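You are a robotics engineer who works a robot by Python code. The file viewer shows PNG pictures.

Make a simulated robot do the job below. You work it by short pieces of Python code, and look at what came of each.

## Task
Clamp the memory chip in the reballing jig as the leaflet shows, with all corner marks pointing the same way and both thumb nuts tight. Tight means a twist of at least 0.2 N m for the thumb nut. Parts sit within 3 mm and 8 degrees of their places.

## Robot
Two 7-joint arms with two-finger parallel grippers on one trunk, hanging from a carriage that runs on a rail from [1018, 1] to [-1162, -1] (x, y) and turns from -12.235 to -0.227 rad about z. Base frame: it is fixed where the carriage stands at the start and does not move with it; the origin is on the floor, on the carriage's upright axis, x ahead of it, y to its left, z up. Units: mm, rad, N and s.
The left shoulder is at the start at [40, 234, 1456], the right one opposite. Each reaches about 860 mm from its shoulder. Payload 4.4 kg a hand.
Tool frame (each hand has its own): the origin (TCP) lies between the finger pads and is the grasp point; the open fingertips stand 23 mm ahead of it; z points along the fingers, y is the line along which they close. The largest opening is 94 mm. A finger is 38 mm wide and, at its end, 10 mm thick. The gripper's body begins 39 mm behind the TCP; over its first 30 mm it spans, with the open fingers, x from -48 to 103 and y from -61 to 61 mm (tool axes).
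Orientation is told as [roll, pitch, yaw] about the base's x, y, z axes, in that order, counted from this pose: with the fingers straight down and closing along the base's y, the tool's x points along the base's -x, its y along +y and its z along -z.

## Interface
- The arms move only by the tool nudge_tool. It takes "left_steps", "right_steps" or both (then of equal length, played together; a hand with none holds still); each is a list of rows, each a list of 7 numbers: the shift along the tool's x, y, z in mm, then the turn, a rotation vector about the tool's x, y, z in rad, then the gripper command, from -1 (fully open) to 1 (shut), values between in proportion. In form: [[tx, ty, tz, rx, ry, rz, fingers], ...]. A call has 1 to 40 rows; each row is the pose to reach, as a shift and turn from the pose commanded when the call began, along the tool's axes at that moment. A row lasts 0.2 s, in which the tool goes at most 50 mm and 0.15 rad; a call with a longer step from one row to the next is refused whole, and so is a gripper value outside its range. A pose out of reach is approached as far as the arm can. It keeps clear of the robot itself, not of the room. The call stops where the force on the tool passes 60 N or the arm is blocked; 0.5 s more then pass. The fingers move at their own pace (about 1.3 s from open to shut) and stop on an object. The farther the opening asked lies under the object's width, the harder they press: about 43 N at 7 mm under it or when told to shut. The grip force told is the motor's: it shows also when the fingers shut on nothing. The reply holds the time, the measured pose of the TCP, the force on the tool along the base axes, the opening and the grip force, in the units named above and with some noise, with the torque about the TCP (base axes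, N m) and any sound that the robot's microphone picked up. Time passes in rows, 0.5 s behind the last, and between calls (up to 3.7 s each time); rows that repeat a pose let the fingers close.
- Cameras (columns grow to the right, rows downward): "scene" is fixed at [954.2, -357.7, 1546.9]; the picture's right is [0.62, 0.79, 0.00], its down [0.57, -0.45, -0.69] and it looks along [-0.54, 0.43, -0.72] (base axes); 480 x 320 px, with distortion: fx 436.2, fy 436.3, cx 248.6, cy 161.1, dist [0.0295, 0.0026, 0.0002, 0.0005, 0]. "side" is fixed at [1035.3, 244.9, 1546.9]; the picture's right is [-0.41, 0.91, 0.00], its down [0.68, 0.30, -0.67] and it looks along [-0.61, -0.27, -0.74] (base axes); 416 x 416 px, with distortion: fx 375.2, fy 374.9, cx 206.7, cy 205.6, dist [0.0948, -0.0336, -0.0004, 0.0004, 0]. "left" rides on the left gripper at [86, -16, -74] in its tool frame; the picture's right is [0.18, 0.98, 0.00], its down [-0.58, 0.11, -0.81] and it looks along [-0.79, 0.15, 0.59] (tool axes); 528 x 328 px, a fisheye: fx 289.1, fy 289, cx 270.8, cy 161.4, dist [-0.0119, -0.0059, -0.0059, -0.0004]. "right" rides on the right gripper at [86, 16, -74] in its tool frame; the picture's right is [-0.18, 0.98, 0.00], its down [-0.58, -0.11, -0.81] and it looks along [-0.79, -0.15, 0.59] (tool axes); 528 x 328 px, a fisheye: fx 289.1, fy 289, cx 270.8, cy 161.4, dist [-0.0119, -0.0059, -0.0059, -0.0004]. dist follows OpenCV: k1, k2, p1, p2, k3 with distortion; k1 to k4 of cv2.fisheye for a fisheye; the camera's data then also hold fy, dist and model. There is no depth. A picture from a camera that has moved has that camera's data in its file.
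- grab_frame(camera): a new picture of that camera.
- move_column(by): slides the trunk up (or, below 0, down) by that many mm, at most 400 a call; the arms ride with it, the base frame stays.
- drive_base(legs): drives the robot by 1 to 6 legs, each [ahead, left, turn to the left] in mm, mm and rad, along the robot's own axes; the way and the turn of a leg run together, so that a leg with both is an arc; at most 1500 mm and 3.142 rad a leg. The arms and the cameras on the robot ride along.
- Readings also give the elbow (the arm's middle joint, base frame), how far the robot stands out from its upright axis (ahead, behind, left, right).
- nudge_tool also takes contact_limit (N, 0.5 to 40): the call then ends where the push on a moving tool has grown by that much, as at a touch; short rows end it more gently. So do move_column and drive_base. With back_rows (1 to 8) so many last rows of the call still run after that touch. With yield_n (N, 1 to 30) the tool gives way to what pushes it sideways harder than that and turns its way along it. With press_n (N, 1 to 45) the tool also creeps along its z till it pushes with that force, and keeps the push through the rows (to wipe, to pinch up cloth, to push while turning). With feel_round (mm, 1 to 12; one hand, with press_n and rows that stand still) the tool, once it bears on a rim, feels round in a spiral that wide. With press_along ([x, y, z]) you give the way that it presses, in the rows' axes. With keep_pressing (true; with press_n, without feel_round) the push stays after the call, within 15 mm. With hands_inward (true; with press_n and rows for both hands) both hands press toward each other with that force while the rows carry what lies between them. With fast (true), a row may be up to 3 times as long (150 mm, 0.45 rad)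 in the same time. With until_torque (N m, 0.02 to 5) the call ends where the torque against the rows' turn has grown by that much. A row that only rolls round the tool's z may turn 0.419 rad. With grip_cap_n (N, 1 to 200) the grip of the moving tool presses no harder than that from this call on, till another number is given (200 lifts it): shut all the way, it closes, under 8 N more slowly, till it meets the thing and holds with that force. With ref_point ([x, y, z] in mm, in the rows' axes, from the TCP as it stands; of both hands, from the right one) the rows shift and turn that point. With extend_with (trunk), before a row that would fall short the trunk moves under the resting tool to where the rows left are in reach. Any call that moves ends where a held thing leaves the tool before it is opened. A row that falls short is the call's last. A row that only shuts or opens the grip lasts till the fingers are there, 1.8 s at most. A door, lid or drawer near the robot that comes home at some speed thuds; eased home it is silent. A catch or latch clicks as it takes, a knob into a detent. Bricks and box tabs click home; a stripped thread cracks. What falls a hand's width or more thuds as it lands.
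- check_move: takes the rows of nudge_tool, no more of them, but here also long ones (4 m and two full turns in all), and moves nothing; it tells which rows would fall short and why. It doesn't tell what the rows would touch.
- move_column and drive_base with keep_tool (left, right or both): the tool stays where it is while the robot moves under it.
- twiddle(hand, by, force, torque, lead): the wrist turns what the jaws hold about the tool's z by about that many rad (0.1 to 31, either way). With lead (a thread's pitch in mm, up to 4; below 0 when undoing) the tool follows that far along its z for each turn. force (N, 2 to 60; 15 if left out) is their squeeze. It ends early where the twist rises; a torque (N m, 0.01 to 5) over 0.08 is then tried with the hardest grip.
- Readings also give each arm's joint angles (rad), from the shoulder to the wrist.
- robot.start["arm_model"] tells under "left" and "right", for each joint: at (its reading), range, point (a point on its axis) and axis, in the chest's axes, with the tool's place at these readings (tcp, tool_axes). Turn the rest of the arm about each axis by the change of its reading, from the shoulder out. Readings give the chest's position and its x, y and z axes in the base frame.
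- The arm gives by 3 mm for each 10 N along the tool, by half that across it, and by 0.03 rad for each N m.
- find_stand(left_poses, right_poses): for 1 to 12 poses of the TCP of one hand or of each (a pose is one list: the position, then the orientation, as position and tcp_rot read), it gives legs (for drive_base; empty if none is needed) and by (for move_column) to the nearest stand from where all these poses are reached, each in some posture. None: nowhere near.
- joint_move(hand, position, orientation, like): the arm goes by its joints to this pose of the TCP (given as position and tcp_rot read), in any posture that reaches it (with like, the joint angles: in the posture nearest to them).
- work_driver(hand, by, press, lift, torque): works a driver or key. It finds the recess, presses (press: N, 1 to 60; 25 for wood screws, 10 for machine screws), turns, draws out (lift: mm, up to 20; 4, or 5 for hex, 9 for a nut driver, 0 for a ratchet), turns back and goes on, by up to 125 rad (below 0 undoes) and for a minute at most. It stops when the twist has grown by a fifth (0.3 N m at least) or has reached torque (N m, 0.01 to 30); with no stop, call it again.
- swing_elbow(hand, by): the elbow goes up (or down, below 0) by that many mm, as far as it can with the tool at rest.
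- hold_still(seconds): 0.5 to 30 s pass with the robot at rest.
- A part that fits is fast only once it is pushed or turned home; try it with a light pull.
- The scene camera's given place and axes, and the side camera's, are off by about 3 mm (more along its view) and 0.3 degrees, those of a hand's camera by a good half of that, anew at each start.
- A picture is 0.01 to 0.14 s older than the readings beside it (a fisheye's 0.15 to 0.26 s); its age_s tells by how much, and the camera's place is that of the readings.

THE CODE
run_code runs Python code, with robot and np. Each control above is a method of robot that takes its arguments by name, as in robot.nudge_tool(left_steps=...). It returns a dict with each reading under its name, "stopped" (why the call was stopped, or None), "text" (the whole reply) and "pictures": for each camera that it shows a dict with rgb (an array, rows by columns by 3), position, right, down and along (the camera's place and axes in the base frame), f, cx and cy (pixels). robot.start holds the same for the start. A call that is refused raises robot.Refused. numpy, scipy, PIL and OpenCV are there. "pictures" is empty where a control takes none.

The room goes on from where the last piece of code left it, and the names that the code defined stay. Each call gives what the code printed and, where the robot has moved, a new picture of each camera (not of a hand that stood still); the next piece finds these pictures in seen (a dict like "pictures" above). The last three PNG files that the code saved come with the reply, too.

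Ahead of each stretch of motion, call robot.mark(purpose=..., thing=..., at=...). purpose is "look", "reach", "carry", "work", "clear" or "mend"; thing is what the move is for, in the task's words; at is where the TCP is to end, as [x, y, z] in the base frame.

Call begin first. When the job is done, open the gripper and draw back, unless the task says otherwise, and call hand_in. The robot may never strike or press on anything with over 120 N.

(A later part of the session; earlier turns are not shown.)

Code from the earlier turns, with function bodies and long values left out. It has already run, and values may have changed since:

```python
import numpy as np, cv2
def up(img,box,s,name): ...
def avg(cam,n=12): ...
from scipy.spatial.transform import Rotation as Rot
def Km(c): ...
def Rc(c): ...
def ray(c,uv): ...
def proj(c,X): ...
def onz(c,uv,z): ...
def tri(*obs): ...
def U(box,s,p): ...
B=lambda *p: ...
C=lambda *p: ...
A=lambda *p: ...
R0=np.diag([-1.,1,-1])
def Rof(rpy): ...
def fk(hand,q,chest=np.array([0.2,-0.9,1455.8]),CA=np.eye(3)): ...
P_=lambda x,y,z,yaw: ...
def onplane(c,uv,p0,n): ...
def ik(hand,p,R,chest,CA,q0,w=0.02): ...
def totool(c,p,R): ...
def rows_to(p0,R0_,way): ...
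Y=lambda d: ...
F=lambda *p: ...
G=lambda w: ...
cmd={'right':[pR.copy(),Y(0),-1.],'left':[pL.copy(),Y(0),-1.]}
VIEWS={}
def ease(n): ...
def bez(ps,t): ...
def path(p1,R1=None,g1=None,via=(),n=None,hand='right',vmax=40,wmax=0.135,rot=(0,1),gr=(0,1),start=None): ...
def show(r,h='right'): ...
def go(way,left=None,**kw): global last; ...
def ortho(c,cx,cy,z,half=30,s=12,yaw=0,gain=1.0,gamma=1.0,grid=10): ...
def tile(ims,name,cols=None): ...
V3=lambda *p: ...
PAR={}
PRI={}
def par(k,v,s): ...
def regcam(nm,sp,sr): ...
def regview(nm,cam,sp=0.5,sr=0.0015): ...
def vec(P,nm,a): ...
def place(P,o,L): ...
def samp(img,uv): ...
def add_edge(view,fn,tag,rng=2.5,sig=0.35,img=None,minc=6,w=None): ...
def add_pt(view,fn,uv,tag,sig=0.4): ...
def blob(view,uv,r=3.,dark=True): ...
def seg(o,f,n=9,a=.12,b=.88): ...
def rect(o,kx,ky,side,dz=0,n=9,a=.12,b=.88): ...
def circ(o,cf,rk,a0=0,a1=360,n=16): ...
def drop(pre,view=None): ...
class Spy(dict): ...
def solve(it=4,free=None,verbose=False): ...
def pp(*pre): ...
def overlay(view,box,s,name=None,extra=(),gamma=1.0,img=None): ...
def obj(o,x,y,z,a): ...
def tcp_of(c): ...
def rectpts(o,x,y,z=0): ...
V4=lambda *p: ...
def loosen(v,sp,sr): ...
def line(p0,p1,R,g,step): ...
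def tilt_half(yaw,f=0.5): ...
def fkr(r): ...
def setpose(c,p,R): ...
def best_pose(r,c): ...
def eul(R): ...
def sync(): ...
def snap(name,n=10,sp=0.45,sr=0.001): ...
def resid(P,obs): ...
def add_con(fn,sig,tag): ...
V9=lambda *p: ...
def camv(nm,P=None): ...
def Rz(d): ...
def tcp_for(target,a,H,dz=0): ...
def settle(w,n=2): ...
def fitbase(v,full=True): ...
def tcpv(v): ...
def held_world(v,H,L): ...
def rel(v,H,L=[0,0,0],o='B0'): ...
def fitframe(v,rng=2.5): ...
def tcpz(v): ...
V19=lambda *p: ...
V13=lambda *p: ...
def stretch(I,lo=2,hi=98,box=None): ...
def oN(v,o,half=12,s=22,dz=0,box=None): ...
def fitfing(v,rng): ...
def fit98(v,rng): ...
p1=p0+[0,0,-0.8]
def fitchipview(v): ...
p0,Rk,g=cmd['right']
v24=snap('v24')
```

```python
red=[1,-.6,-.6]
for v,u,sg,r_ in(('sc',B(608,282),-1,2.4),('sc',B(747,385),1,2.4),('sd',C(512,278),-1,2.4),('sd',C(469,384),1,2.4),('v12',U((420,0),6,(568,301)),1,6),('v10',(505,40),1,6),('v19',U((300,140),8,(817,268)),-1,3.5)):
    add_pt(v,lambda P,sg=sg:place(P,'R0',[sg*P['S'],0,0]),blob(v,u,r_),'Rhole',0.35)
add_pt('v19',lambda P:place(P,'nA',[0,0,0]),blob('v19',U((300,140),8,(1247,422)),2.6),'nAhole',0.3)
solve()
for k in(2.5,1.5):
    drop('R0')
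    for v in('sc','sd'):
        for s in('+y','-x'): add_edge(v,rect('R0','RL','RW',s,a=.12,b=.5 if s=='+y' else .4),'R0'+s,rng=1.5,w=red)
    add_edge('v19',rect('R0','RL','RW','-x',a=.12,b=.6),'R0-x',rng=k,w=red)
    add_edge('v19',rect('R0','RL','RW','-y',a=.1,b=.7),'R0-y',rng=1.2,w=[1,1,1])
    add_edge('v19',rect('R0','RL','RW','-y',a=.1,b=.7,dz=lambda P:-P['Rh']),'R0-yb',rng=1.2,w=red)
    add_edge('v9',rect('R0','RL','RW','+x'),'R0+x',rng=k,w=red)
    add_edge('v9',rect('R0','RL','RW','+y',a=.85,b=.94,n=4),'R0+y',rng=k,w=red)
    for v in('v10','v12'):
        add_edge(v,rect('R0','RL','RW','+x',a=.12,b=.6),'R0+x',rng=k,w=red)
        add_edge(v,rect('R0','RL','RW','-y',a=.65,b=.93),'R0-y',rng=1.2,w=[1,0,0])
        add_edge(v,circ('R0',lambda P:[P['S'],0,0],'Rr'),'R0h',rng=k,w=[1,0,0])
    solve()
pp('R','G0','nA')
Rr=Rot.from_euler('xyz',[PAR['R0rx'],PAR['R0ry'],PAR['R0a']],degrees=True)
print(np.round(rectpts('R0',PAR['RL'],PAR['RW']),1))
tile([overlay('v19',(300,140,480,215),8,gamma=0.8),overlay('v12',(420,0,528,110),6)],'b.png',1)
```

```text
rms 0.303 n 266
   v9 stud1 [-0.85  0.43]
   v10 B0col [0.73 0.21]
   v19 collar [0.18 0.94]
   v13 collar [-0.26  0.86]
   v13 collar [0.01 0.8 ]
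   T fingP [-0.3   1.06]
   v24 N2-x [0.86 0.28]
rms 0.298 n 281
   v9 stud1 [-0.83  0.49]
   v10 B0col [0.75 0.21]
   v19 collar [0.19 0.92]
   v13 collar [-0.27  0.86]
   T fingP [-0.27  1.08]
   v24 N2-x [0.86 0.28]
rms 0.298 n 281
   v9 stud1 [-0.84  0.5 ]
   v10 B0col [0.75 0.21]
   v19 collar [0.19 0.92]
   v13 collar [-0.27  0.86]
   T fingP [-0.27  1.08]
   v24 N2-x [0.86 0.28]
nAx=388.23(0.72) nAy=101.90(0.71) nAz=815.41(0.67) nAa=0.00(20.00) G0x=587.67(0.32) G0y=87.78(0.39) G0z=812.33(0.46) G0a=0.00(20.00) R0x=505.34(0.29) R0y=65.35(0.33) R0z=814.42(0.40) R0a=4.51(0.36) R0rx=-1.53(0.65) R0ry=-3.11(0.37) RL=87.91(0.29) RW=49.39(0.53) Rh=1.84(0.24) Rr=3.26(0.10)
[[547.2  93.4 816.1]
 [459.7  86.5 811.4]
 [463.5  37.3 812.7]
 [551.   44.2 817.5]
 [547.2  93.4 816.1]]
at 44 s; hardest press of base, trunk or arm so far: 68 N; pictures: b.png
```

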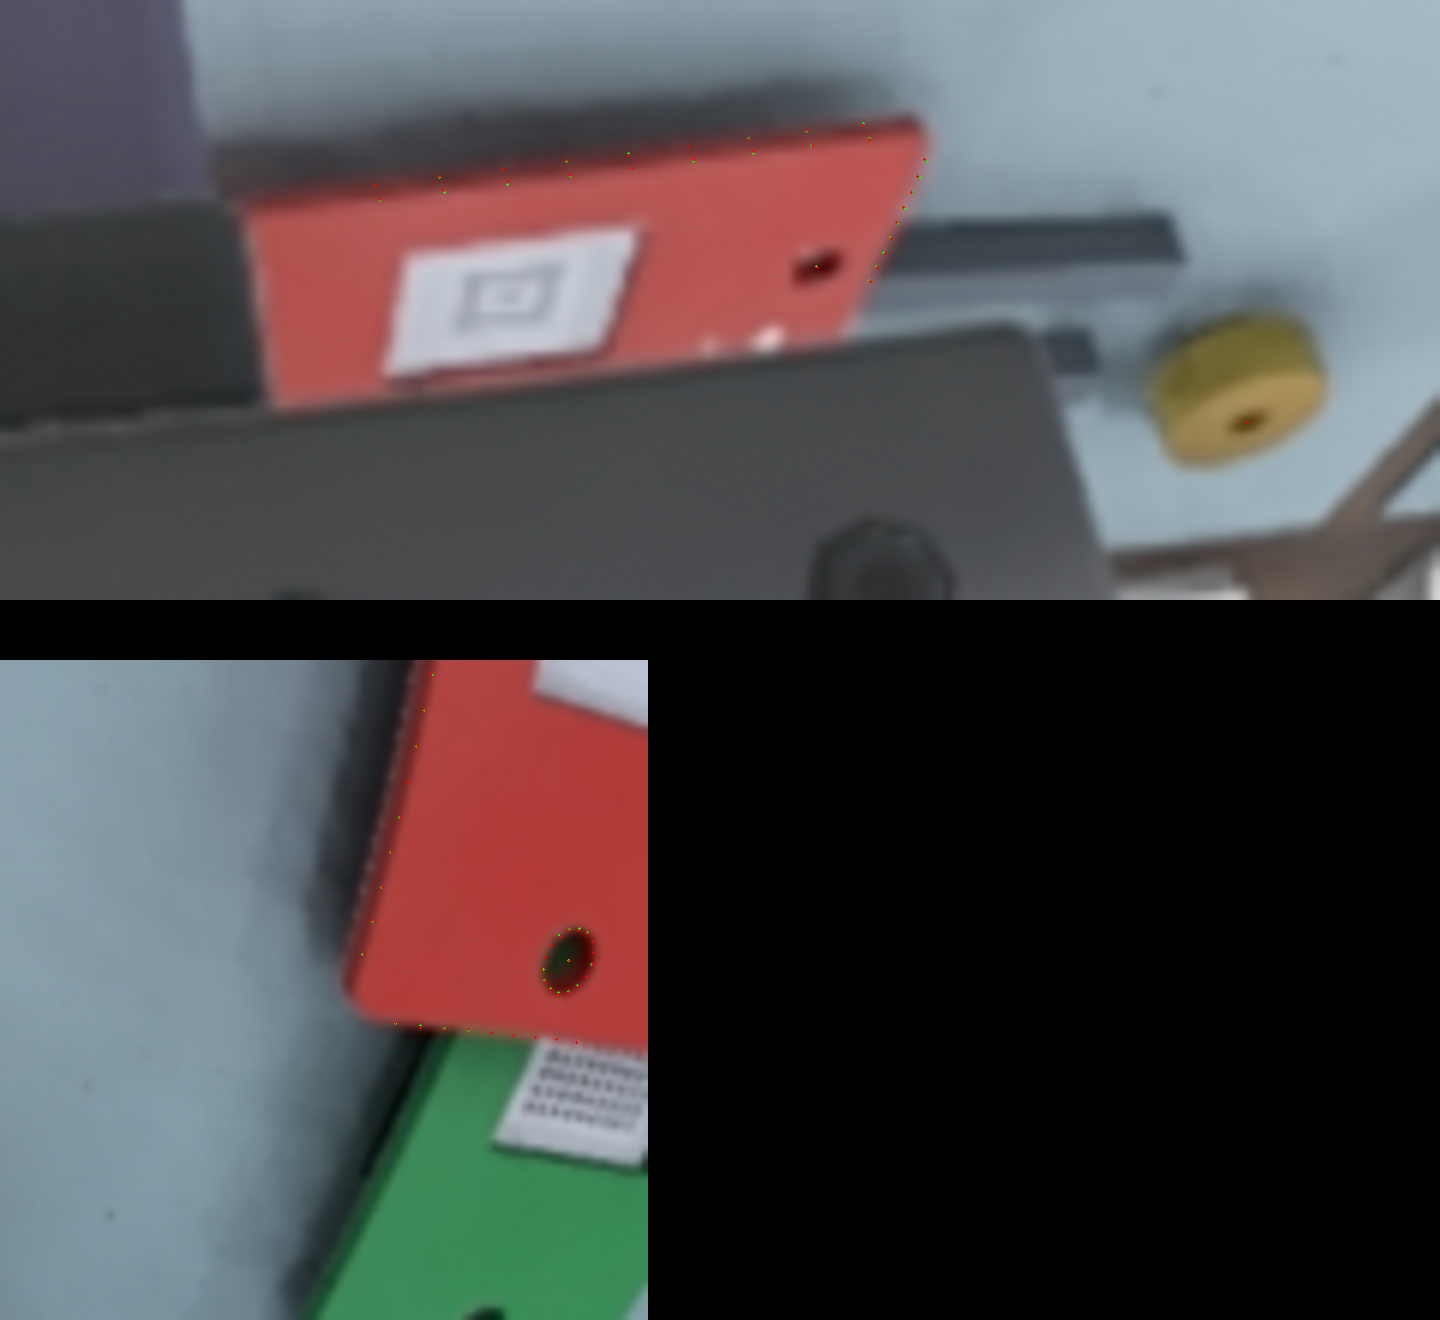

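```python
p0,Rk,g=cmd['right']
pm=np.array([548,-8,880.]);cc=dict(v24);setpose(cc,pm,Y(52));print(proj(cc,[581,-54,824]))
w=line(p0,p0+[0,0,27],Rk,g,13.5)
w2=path(pm,Y(52),g,via=[p0+[0,4,40]],start=w[-1],wmax=0.149)
w+=[(a,b,G(58)) for a,b,c in w2]
robot.mark(purpose='reach',thing='red stencil',at=[488,64,833])
r=go(w);sync()
v25=snap('v25',sp=1.5,sr=0.003)
V=camv('v25');u=proj(V,[581,-54,824]).astype(int)
x0=max(u[0]-70,0);y0=max(u[1]-50,0);overlay('v25',(x0,y0,x0+140,y0+110),10,'a.png',[rectpts('N2',40,40)],gamma=0.7)
oN('v25','N2',24,18).save('b.png')
```

```text
[167.34196159  58.30456293]
stopped: None | t 46.2 | pos [550.7, -9.3, 881.8] rot deg [ 0.   -0.06 51.91] | F [-0.6, 0.2, 0.1] M [0.01, 0.04, -0.03] | gap 58.5 grip 0.0
   q [0.508, 0.304, -1.555, 1.63, 0.525, -1.365, 0.527] elbow [493.3, -316.5, 1135.7] chest [273.5, -0.7, 1456.9]
   > right joints allow a turn about the tool's z of: [3.316, -4.189]
   > hardest press of base, trunk or arm so far: 68 N
   > stops so far: 1
pose [549.68  -9.5  881.49] [ 5.000e-02 -1.000e-01  5.189e+01]  minus cmd [ 1.68 -1.5   1.49] [ 0.05 -0.1  -0.11]
at 46 s; hardest press of base, trunk or arm so far: 68 N; pictures: scene, right, side, a.png, b.png
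```

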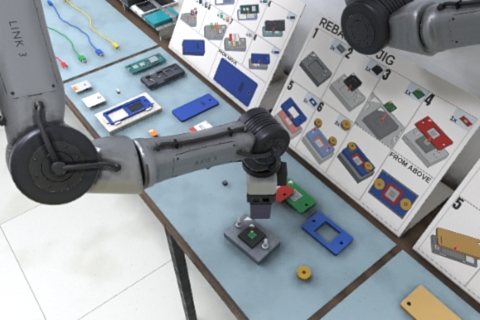

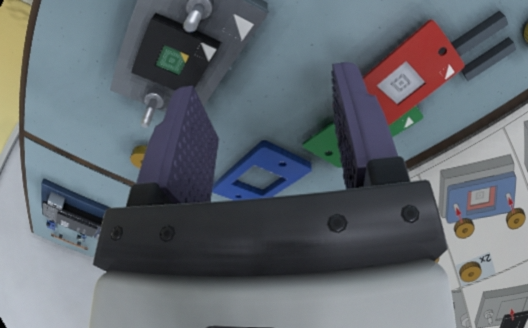

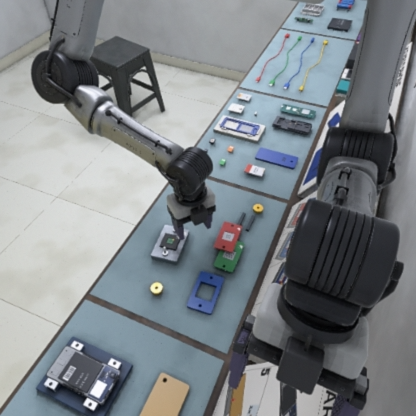

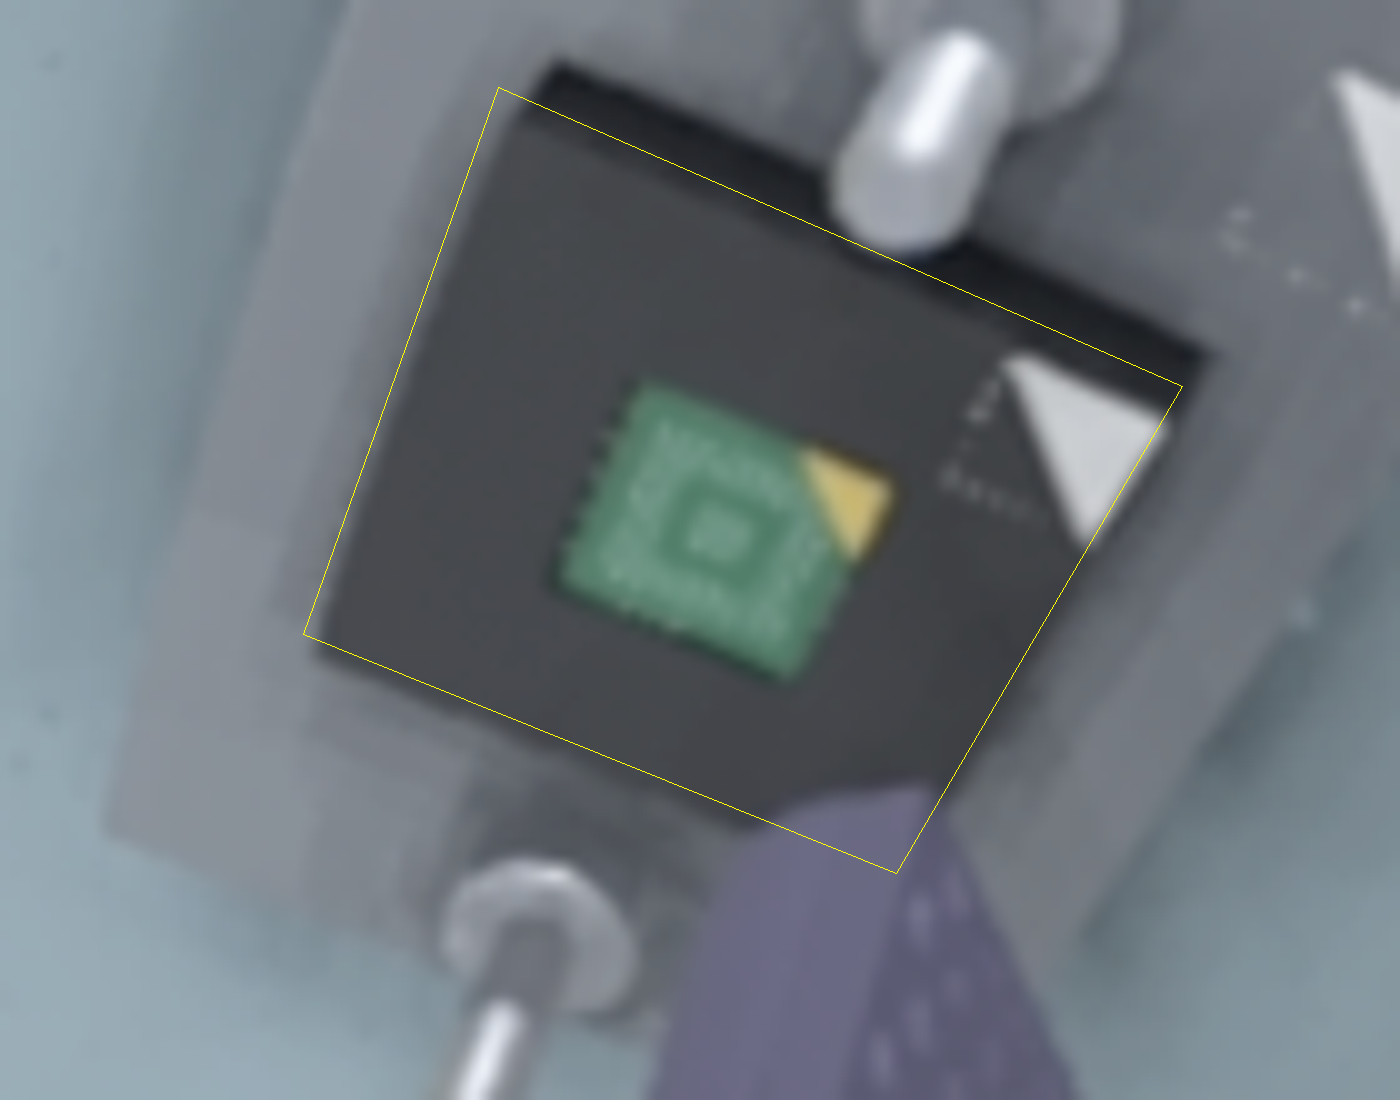

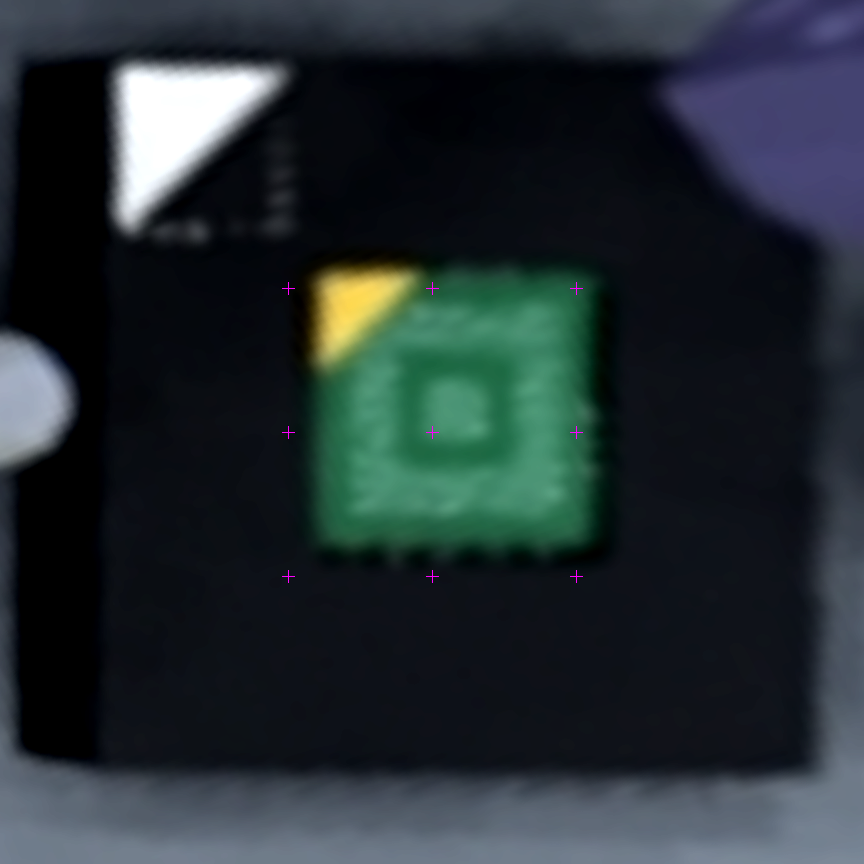

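```python
def Rob(o): return Rot.from_euler('xyz',[PAR.get(o+'rx',0),PAR.get(o+'ry',0),PAR[o+'a']],degrees=True).as_matrix()
cmd['right'][0]=cmd['right'][0]+[1.0,-1.3,1.2]
tg=place(PAR,'R0',[-17,0,23.3+22])
Rs=Rot.from_euler('xyz',[-0.8,PAR['R0ry'],PAR['R0a']],degrees=True).as_matrix()@R0
w=path(tg,Rs,G(58),via=[tg+[8,-8,22]],wmax=0.149)
print(len(w),robot.check_move(right_steps=rows_to(*cmd['right'][:2],w))['text'])
r=go(settle(w));sync()
v26=snap('v26')
overlay('v26',(130,0,400,190),5,'a.png',[rectpts('R0',PAR['RL'],PAR['RW'])],gamma=0.9)
```

```text
7 every row is in reach
stopped: None | t 48.0 | pos [486.6, 66.4, 857.3] rot deg [-0.74 -2.81  4.35] | F [0.4, -0.4, 0.1] M [-0.03, 0.03, 0.02] | gap 58.5 grip 0.0
   q [0.227, 0.103, -1.396, 1.501, 0.192, -1.443, 1.288] elbow [403.5, -242.3, 1090.1] chest [273.5, -0.7, 1456.7]
   > right joints allow a turn about the tool's z of: [2.269, -5.236]
   > hardest press of base, trunk or arm so far: 68 N
   > stops so far: 1
pose [486.59  66.05 858.14] [-0.75 -2.86  4.33]  minus cmd [ 0.71  1.01 -0.58] [ 0.05  0.25 -0.18]
at 48 s; hardest press of base, trunk or arm so far: 68 N; pictures: scene, right, side, a.png
```

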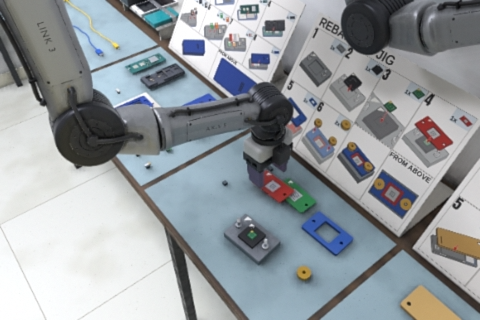

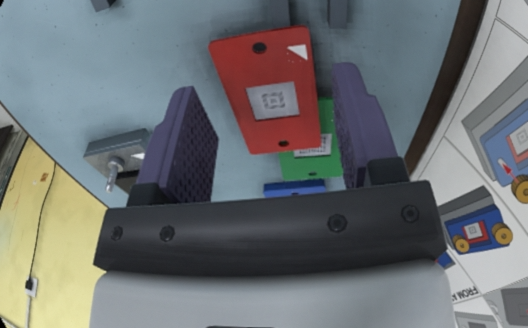

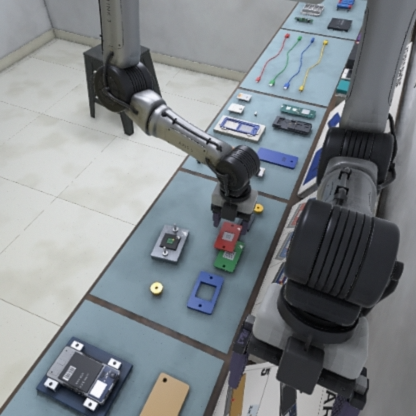

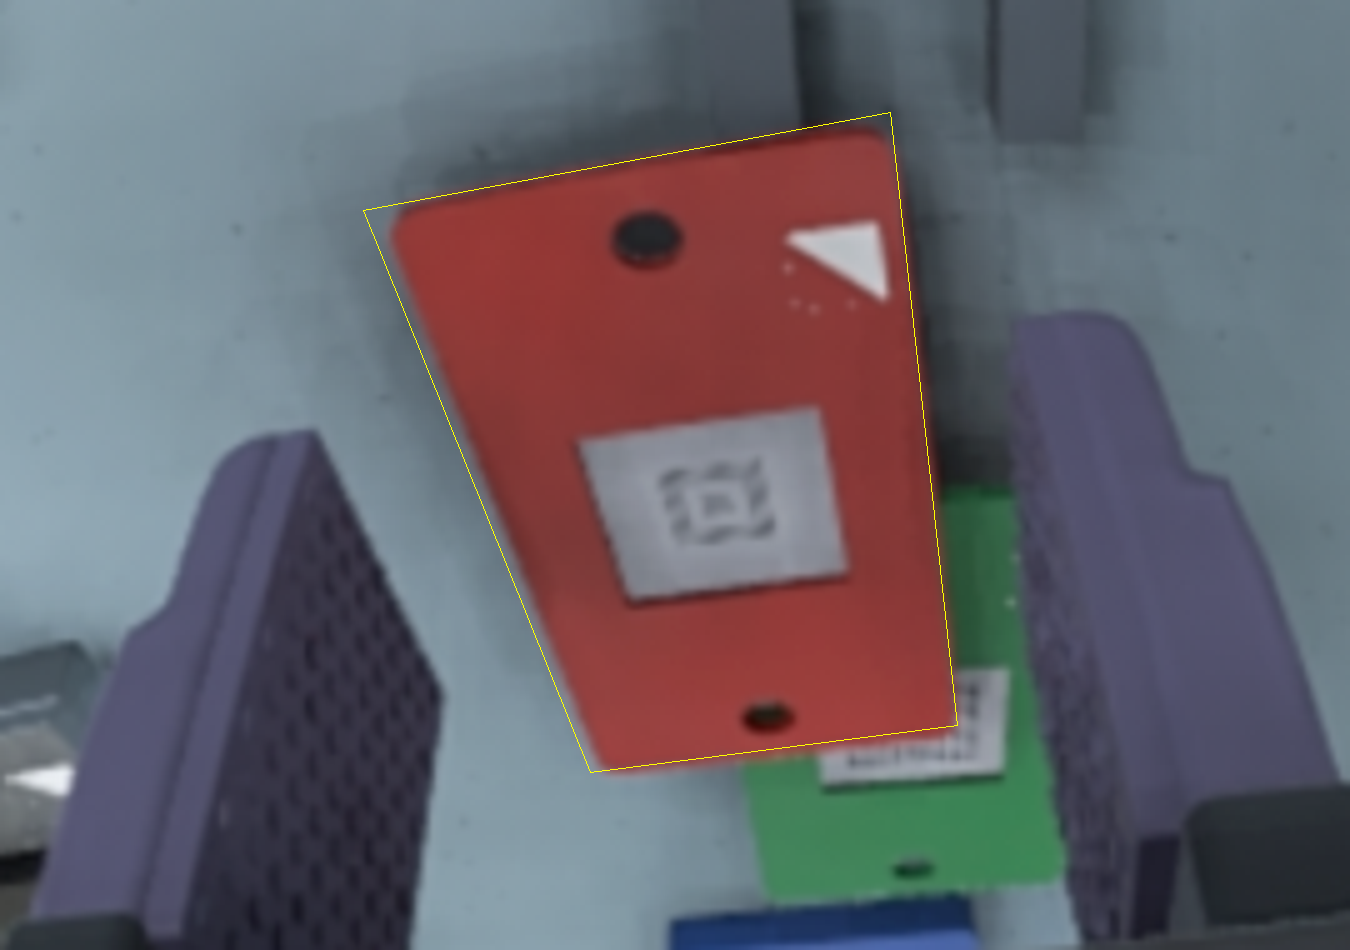

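```python
V26=lambda *p:U((130,0),5,p)
add_pt('v26',lambda P:place(P,'R0',[-P['S'],0,0]),V26(647,240),'Rhole',0.6);add_pt('v26',lambda P:place(P,'R0',[P['S'],0,0]),V26(768,717),'Rhole',0.6)
add_pt('v26',lambda P:place(P,'G0',[0,0,0]),blob('v26',V26(913,869),4.5),'Ghole',0.4)
drop('C2');drop('N2-x')
solve()
for k in(4,1.5):
    drop('R0','v26');v='v26'
    for s in('+x','-y','+y'): add_edge(v,rect('R0','RL','RW',s),'R0'+s,rng=k,w=red)
    add_edge(v,rect('R0','RL','RW','-x'),'R0-x',rng=min(k,2),w=[1,0,0])
    add_edge(v,circ('R0',lambda P:[-P['S'],0,0],'Rr',90,270,9),'R0h',rng=2,w=[1,0,0])
    add_edge(v,circ('R0',lambda P:[P['S'],0,0],'Rr'),'R0h',rng=2,w=[1,0,0])
    solve()
pp('R','G0');print(tcpv('v26')[0])
c=camv('v26');toR=lambda X:np.round(Rob('R0').T@(X-place(PAR,'R0',[0,0,0])),1)
print('green edge',toR(onz(c,V26(950,490),812.3)),toR(onz(c,V26(1010,488),812.3)),' bar end',toR(onz(c,V26(997,140),810)),toR(onz(c,V26(1083,140),810)))
overlay('v26',(130,0,400,190),5,'a.png',gamma=0.9)
```

```text
rms 0.294 n 279
   v9 stud1 [-0.83  0.48]
   v10 B0col [0.75 0.21]
   v19 collar [0.19 0.91]
   v13 collar [-0.27  0.87]
   v13 collar [0.01 0.86]
   T fingP [-0.2   1.19]
rms 0.308 n 285
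   v9 stud1 [-0.84  0.45]
   v10 B0col [0.74 0.2 ]
   v19 collar [0.19 0.92]
   v13 collar [-0.27  0.87]
   v13 collar [0.   0.86]
   T fingP [-0.15  1.21]
rms 0.293 n 285
   v9 stud1 [-0.83  0.45]
   v10 B0col [0.74 0.2 ]
   v19 collar [0.19 0.92]
   v13 collar [-0.27  0.87]
   v13 collar [0.   0.86]
   T fingP [-0.14  1.22]
G0x=587.77(0.30) G0y=87.52(0.32) G0z=812.66(0.42) G0a=0.00(20.00) R0x=505.65(0.24) R0y=65.54(0.26) R0z=814.48(0.37) R0a=4.52(0.14) R0rx=-0.00(0.29) R0ry=-2.94(0.18) RL=87.91(0.22) RW=48.11(0.17) Rh=1.81(0.24) Rr=3.23(0.07)
[485.69909716  65.64527981 857.78488351]
green edge [ 2.8 25.7 -2.3] [ 3.5 32.4 -2.4]  bar end [-40.4  33.6  -2.4] [-39.6  41.7  -2.4]
at 48 s; hardest press of base, trunk or arm so far: 68 N; pictures: a.png
```

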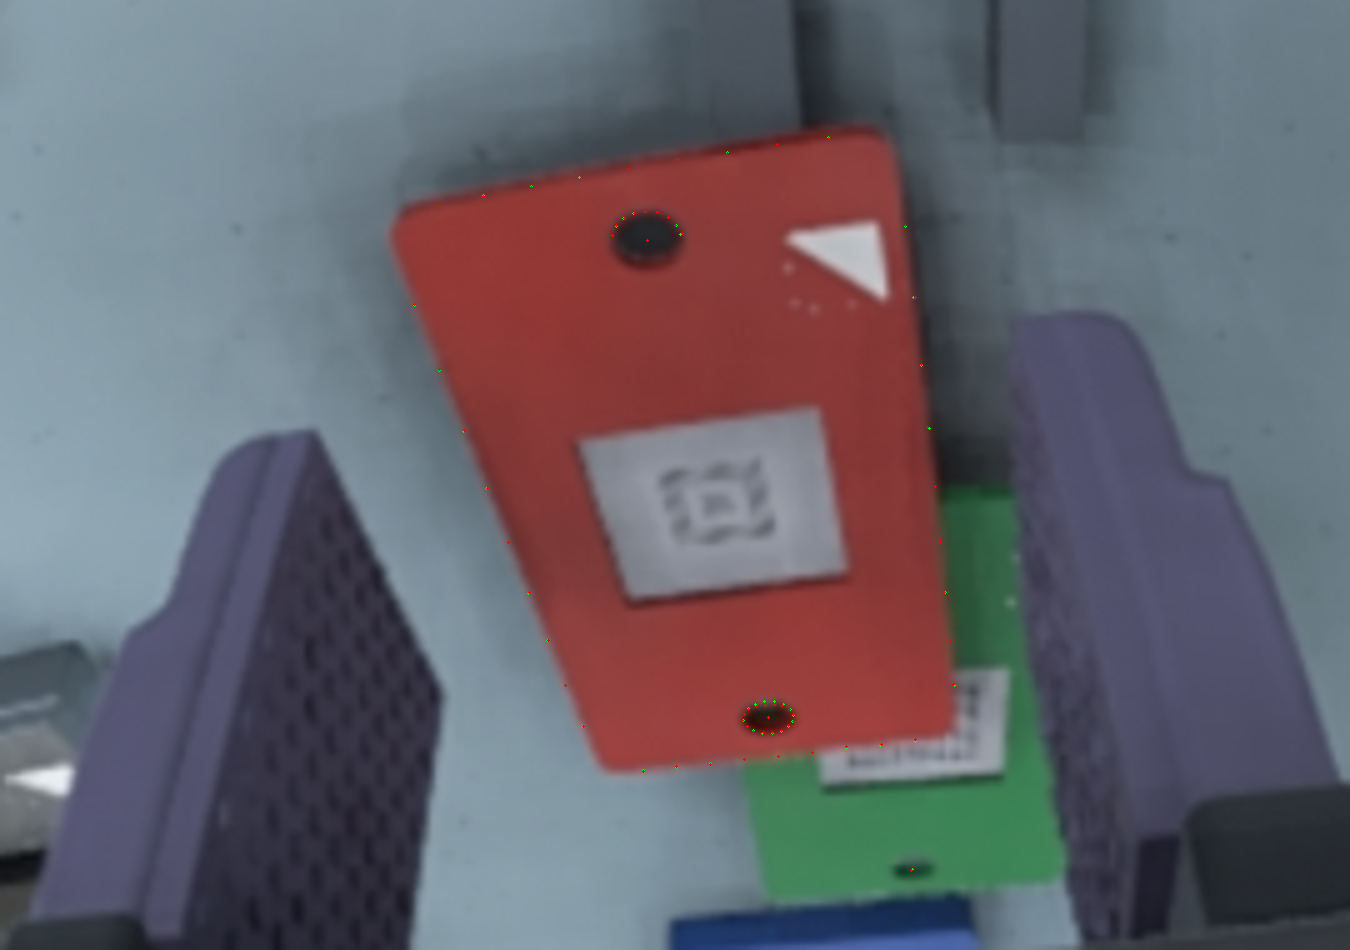

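```python
off=cmd['right'][0]-tcpv('v26')[0];print(off)
tg=place(PAR,'R0',[-18.7,0,23.35-4.5])+off*0.7
Rs=Rot.from_euler('xyz',[-0.05,-3.1,4.65],degrees=True).as_matrix()@R0
w=path(tg,Rs,G(58),vmax=6,via=[tg+[-0.7,0,12]],rot=(0,0.6))
r=go(w,contact_limit=4);sync()
if not r['stopped']:
    r=go([(tg,Rs,G(43))]*3,grip_cap_n=18);sync()
v27=snap('v27')
overlay('v27',(130,10,400,200),5,'a.png',[rectpts('R0',PAR['RL'],PAR['RW'])],gamma=0.9)
```

```text
[ 0.17736894 -0.61279612  0.9298423 ]
stopped: None | t 49.7 | pos [484.5, 63.0, 831.4] rot deg [-0.4  -3.09  4.3 ] | F [0.1, -0.2, -0.2] M [0.0, 0.02, 0.0] | gap 58.5 grip 0.1
   q [0.215, 0.093, -1.398, 1.414, 0.176, -1.354, 1.276] elbow [399.5, -238.3, 1091.1] chest [273.3, -0.7, 1456.7]
   > right joints allow a turn about the tool's z of: [2.269, -5.061]
   > hardest press of base, trunk or arm so far: 68 N
   > stops so far: 1
pose [484.69  62.91 831.87] [-0.36 -3.18  4.41]  minus cmd [-1.51 -0.66 -1.12] [-0.31 -0.08 -0.24]
stopped: None | t 51.3 | pos [485.8, 62.3, 831.1] rot deg [ 0.06 -2.81  4.81] | F [-0.2, 0.6, 0.3] M [-0.02, -0.02, -0.01] | gap 47.3 grip 15.4
   q [0.215, 0.094, -1.396, 1.414, 0.187, -1.349, 1.265] elbow [399.1, -239.6, 1090.7] chest [273.4, -0.8, 1456.7]
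   > right joints allow a turn about the tool's z of: [2.269, -5.061]
   > hardest press of base, trunk or arm so far: 68 N
   > stops so far: 1
pose [484.82  62.97 831.26] [ 0.06 -2.84  4.78]  minus cmd [-1.38 -0.59 -1.73] [0.11 0.26 0.13]
at 51 s; hardest press of base, trunk or arm so far: 68 N; pictures: scene, right, side, a.png
```

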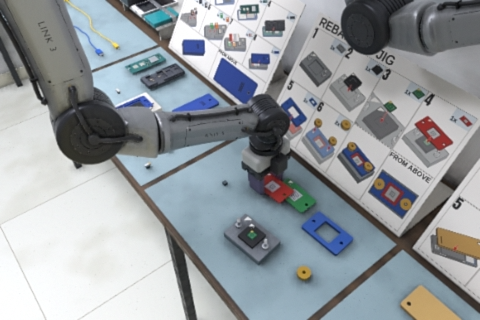

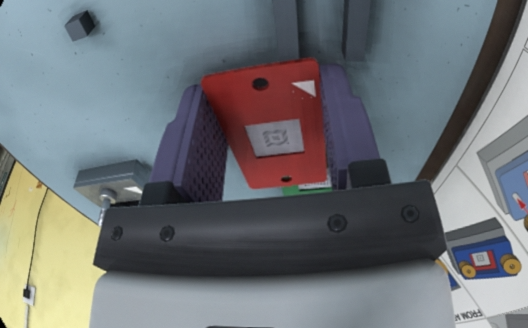

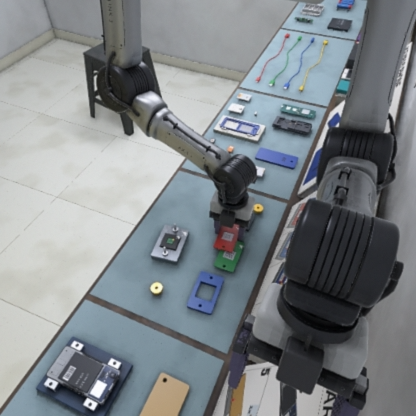

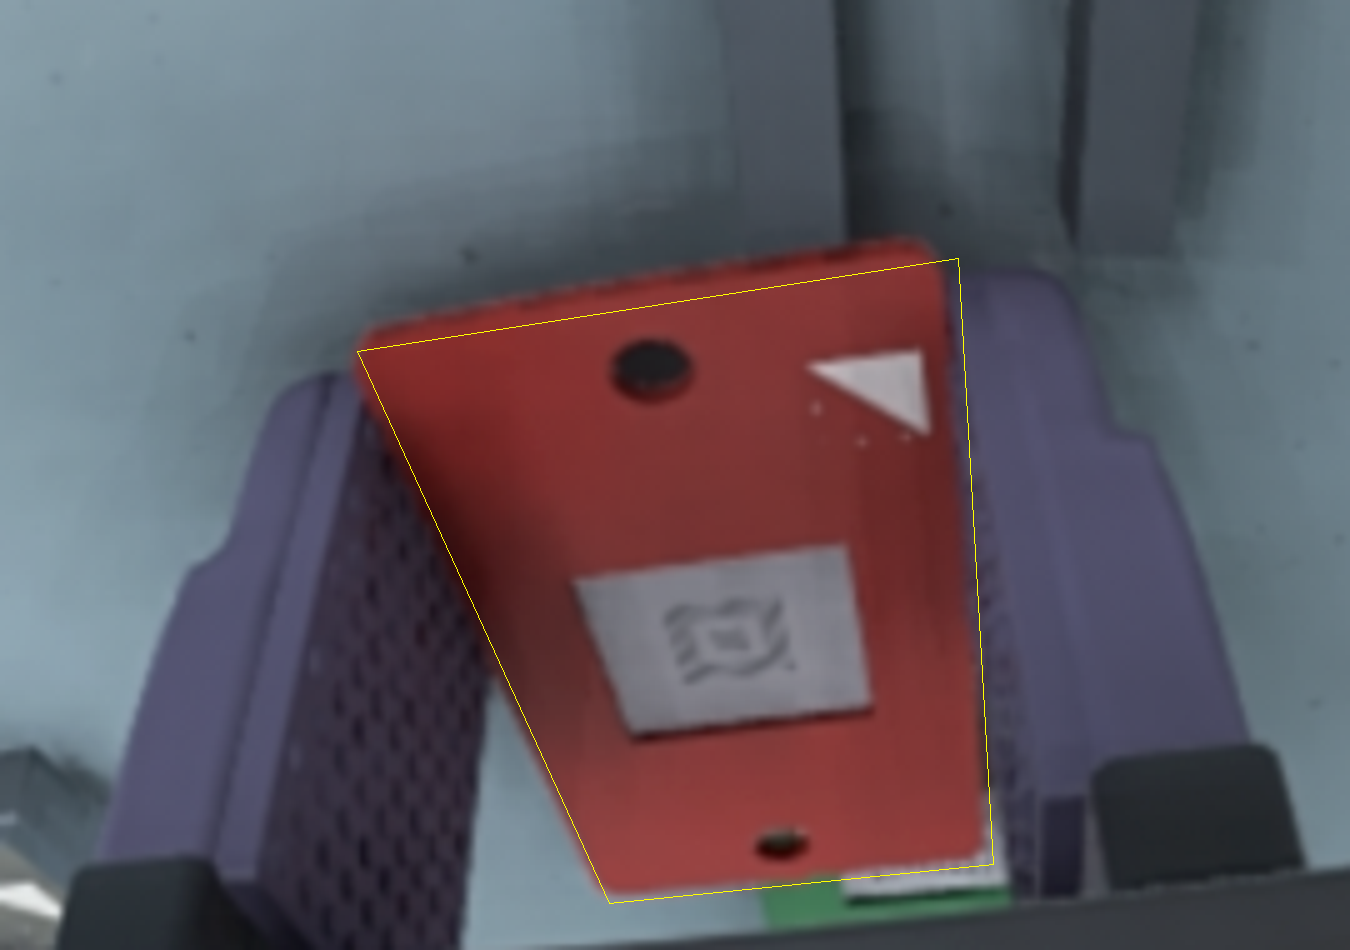

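```python
p0,Rk,g=cmd['right']
tg=place(PAR,'B0',[-19.5,0,PAR['Sh']+14+2+18.3])
robot.mark(purpose='carry',thing='red stencil onto the studs',at=[float(tg[0]),float(tg[1]),844])
w=line(p0,p0+[0,0,5],Rk,g,5)
w+=path(tg+[0.7,0,0.7],Y(7.95),g,via=[p0+[0,0,62],tg+[-25,40,16]],start=w[-1],rot=(0.1,0.8),vmax=32)
for a,b,c in w: print(np.round(a),end=' ')
r=go(settle(w,3));sync()
v28=snap('v28');VIEWS['H:v28']=v28
obj('RH',19.5,0,-18.3,0);par('RHrx',0,1.5);par('RHry',0,1.5);PRI['RHy']=(0,0.25);PRI['RHa']=(0,0.4)
def fitRH(v,rng):
    drop('RH',v)
    add_edge(v,rect('RH','RL','RW','+x'),'RH+x',rng=rng,w=red)
    for s in('-y','+y'): add_edge(v,rect('RH','RL','RW',s,a=.08,b=.92,n=12),'RH'+s,rng=rng,w=red)
    add_edge(v,rect('RH','RL','RW','-x',dz=lambda P:-P['Rh']),'RH-xb',rng=rng,w=red)
    add_edge(v,circ('RH',lambda P:[-P['S'],0,0],'Rr',90,270,9),'RHh',rng=rng,w=red)
    add_edge(v,circ('RH',lambda P:[P['S'],0,0],'Rr',90,270,9),'RHh',rng=min(rng,2),w=red)
for k in(4,2,1.5): fitRH('H:v28',k);solve()
pp('RH','Rh','RL','RW')
overlay('v28',(130,0,400,200),5,'a.png',[rectpts('B0',PAR['BL'],PAR['BW']),held_world('v28','RH',[[-44,-24,0],[-44,24,0],[44,24,0],[44,-24,0],[-44,-24,0]])],gamma=0.9)
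```

```text
[486.  64. 838.] [488.  61. 853.] [494.  51. 870.] [507.  31. 882.] [523.   5. 888.] [540. -22. 888.] [554. -44. 884.] [562. -57. 880.] stopped: None | t 53.6 | pos [561.8, -56.0, 878.3] rot deg [-0.11  0.11  7.85] | F [0.0, -0.3, -0.5] M [0.01, -0.02, -0.03] | gap 47.3 grip 14.4
   q [0.332, 0.384, -1.29, 1.677, 0.431, -1.417, 1.073] elbow [437.7, -346.5, 1116.9] chest [273.4, -0.8, 1456.6]
   > right joints allow a turn about the tool's z of: [2.793, -4.887]
   > hardest press of base, trunk or arm so far: 68 N
   > stops so far: 1
pose [561.16 -55.96 878.79] [-0.12  0.06  7.84]  minus cmd [-1.16  0.7  -1.12] [-0.12  0.06 -0.11]
rms 0.293 n 291
   v9 stud1 [-0.84  0.43]
   v10 B0col [0.73 0.2 ]
   v19 collar [0.18 0.94]
   v13 collar [-0.27  0.88]
   v13 collar [-0.01  0.86]
   T fingP [-0.24  1.15]
rms 0.292 n 291
   v9 stud1 [-0.84  0.43]
   v10 B0col [0.73 0.2 ]
   v19 collar [0.18 0.94]
   v13 collar [-0.27  0.88]
   v13 collar [-0.01  0.86]
   T fingP [-0.25  1.14]
rms 0.292 n 291
   v9 stud1 [-0.84  0.43]
   v10 B0col [0.73 0.2 ]
   v19 collar [0.18 0.94]
   v13 collar [-0.27  0.88]
   v13 collar [-0.01  0.86]
   T fingP [-0.25  1.14]
RL=87.99(0.21) RW=48.04(0.16) Rh=1.92(0.19) RHx=19.78(0.43) RHy=-0.32(0.12) RHz=-18.73(0.50) RHa=0.09(0.15) RHrx=-0.16(0.44) RHry=0.02(0.25)
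at 54 s; hardest press of base, trunk or arm so far: 68 N; pictures: scene, right, side, a.png
```

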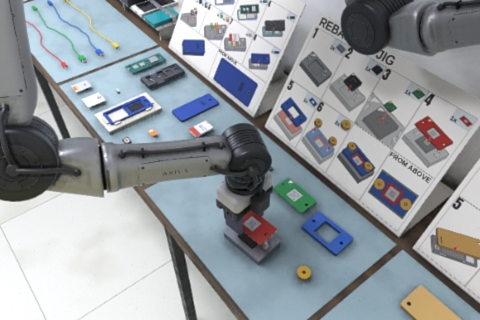

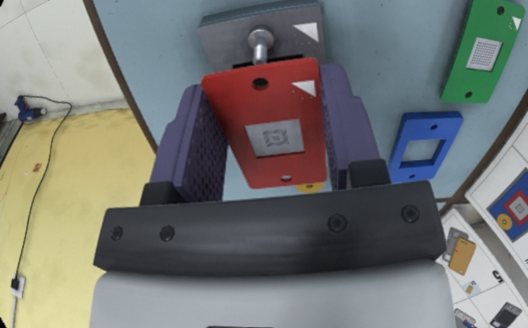

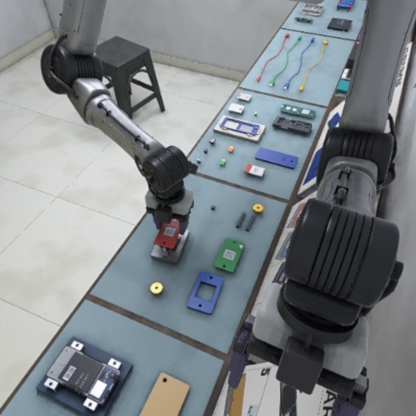

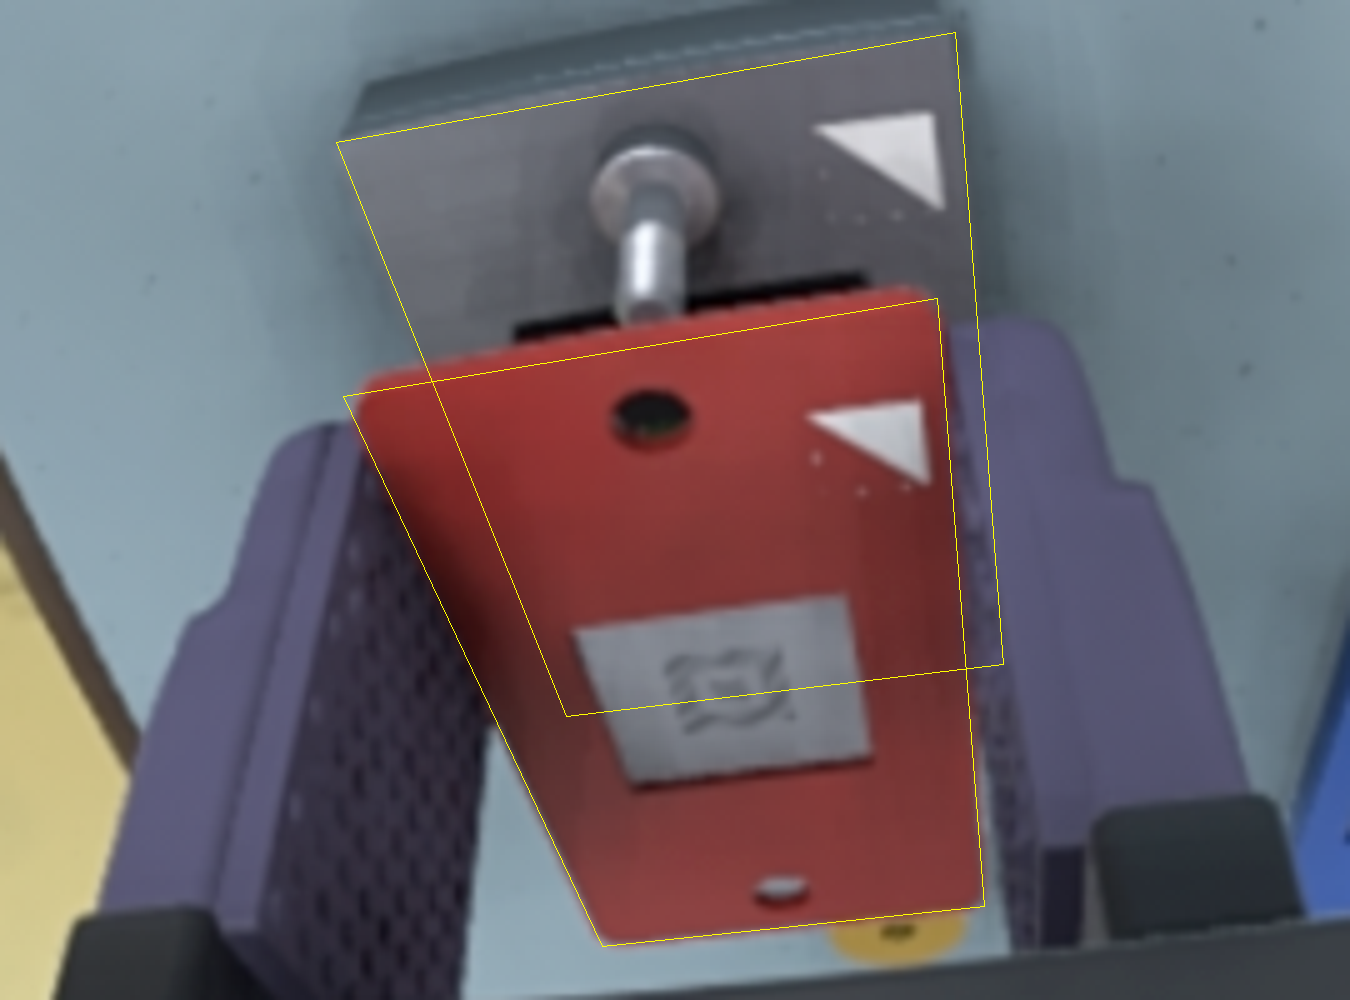

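```python
def fitb8(v,rng,nest=True,yb=.3):
    drop('B0',v)
    add_edge(v,rect('B0','BL','BW','-y',a=.04,b=yb),'B0-y',rng=rng,minc=4)
    add_edge(v,rect('B0','BL','BW','+y',a=.04,b=yb),'B0+y',rng=rng,minc=4)
    add_edge(v,circ('B0',lambda P:[-P['S'],0,P['Coh']],'Cor',70,290,14),'B0col',rng=rng,minc=4)
    if nest: add_edge(v,rect('B0','Bp','Bp','-x',a=.05,b=.25,n=4),'B0p-x',rng=rng,minc=3);add_edge(v,rect('B0','Bp','Bp','-x',a=.6,b=.92,n=5),'B0p-x',rng=rng,minc=3)
par('bmx',-39.3,2);par('bmy',25,2)
def addmark(v,r=13):
    fn=lambda P:place(P,'B0',[P['bmx'],P['bmy'],0]);u=proj(camv(v),fn(PAR))
    g=VIEWS[v]['rgb'].astype(float).sum(2);yy,xx=np.mgrid[:g.shape[0],:g.shape[1]]
    m=np.hypot(xx-u[0],yy-u[1])<r*2;hi=np.percentile(g[m],97);lo=np.percentile(g[m],45)
    b=((g>(hi+lo)/2)&m).astype(np.uint8);n,lab=cv2.connectedComponents(b);k=lab[int(round(u[1])),int(round(u[0]))]
    if k==0: print('no mark',v);return
    mm=cv2.dilate((lab==k).astype(np.uint8),np.ones((3,3)))>0;w=np.clip((g-lo)/(hi-lo),0,1)*mm
    add_pt(v,fn,[(w*xx).sum()/w.sum(),(w*yy).sum()/w.sum()],'Bmark',0.35)
for v in('v10','v12','v13','v28'): addmark(v)
for k in(3,1.5): fitb8('v28',k);solve()
pp('B0','bm','RH','S')
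for s in(-1,1): rel('v28','RH',[s*PAR['S'],0,-PAR['Rh']])
d=rel('v28','RH',[0,0,-PAR['Rh']])
p0,Rk,g=cmd['right'];p1=p0-Rz(PAR['B0a'])@[d[0],d[1],d[2]-PAR['Sh']-2.5]
r=go(settle(path(p1,Rk,g,vmax=6),2));sync()
v29=snap('v29');addmark('v29')
for k in(3,1.5): fitb8('v29',k,False,.2);solve()
for s in(-1,1): rel('v29','RH',[s*PAR['S'],0,-PAR['Rh']])
overlay('v29',(160,0,360,130),7,'a.png',gamma=0.9)
```

```text
no mark v10
no mark v12
no mark v13
no mark v28
rms 0.292 n 295
   v9 stud1 [-0.86  0.43]
   v10 B0col [0.76 0.21]
   v19 collar [0.19 0.9 ]
   v13 collar [-0.28  0.85]
   v13 collar [0.01 0.84]
   T fingP [-0.25  1.14]
rms 0.292 n 296
   v9 stud1 [-0.86  0.43]
   v10 B0col [0.77 0.21]
   v19 collar [0.2 0.9]
   v13 collar [-0.28  0.84]
   v13 collar [0.   0.84]
   T fingP [-0.25  1.14]
S=35.88(0.06) B0x=580.89(0.16) B0y=-54.01(0.16) B0z=817.96(0.34) B0a=7.89(0.09) Sh=27.02(0.40) Sr=3.00(-1.00) RHx=19.78(0.43) RHy=-0.31(0.12) RHz=-18.74(0.50) RHa=0.09(0.14) RHrx=-0.16(0.44) RHry=0.03(0.25) bmx=-39.30(-1.00) bmy=25.00(-1.00)
v28 RH in B0 [-35.8    0.77  40.06] yaw off 0.05 tcp [561.24 -55.56 878.65] [-0.11  0.06  7.85]
v28 RH in B0 [35.97  0.83 39.95] yaw off 0.05 tcp [561.24 -55.56 878.65] [-0.11  0.06  7.85]
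v28 RH in B0 [ 0.09  0.8  40.01] yaw off 0.05 tcp [561.24 -55.56 878.65] [-0.11  0.06  7.85]
stopped: None | t 54.5 | pos [562.3, -57.0, 866.8] rot deg [-0.11  0.11  7.85] | F [0.1, -0.8, -0.1] M [0.01, 0.02, -0.03] | gap 47.3 grip 15.3
   q [0.326, 0.377, -1.292, 1.641, 0.426, -1.388, 1.063] elbow [436.6, -344.9, 1118.2] chest [273.4, -0.7, 1456.6]
   > right joints allow a turn about the tool's z of: [2.793, -4.887]
   > hardest press of base, trunk or arm so far: 68 N
   > stops so far: 1
pose [561.31 -57.03 867.83] [-0.12  0.11  7.85]  minus cmd [-1.04  0.43 -1.59] [-0.12  0.11 -0.1 ]
no mark v29
rms 0.292 n 299
   v9 stud1 [-0.87  0.43]
   v10 B0col [0.76 0.21]
   v19 collar [0.2 0.9]
   v13 collar [-0.28  0.84]
   v13 collar [0.01 0.84]
   T fingP [-0.23  1.18]
rms 0.292 n 299
   v9 stud1 [-0.87  0.43]
   v10 B0col [0.76 0.21]
   v19 collar [0.2 0.9]
   v13 collar [-0.28  0.84]
   v13 collar [0.01 0.84]
   T fingP [-0.23  1.18]
v29 RH in B0 [-36.13  -0.45  29.21] yaw off 0.04 tcp [561.11 -56.83 867.79] [-0.11  0.11  7.85]
v29 RH in B0 [35.64 -0.39 29.03] yaw off 0.04 tcp [561.11 -56.83 867.79] [-0.11  0.11  7.85]
at 55 s; hardest press of base, trunk or arm so far: 68 N; pictures: scene, right, side, a.png
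```

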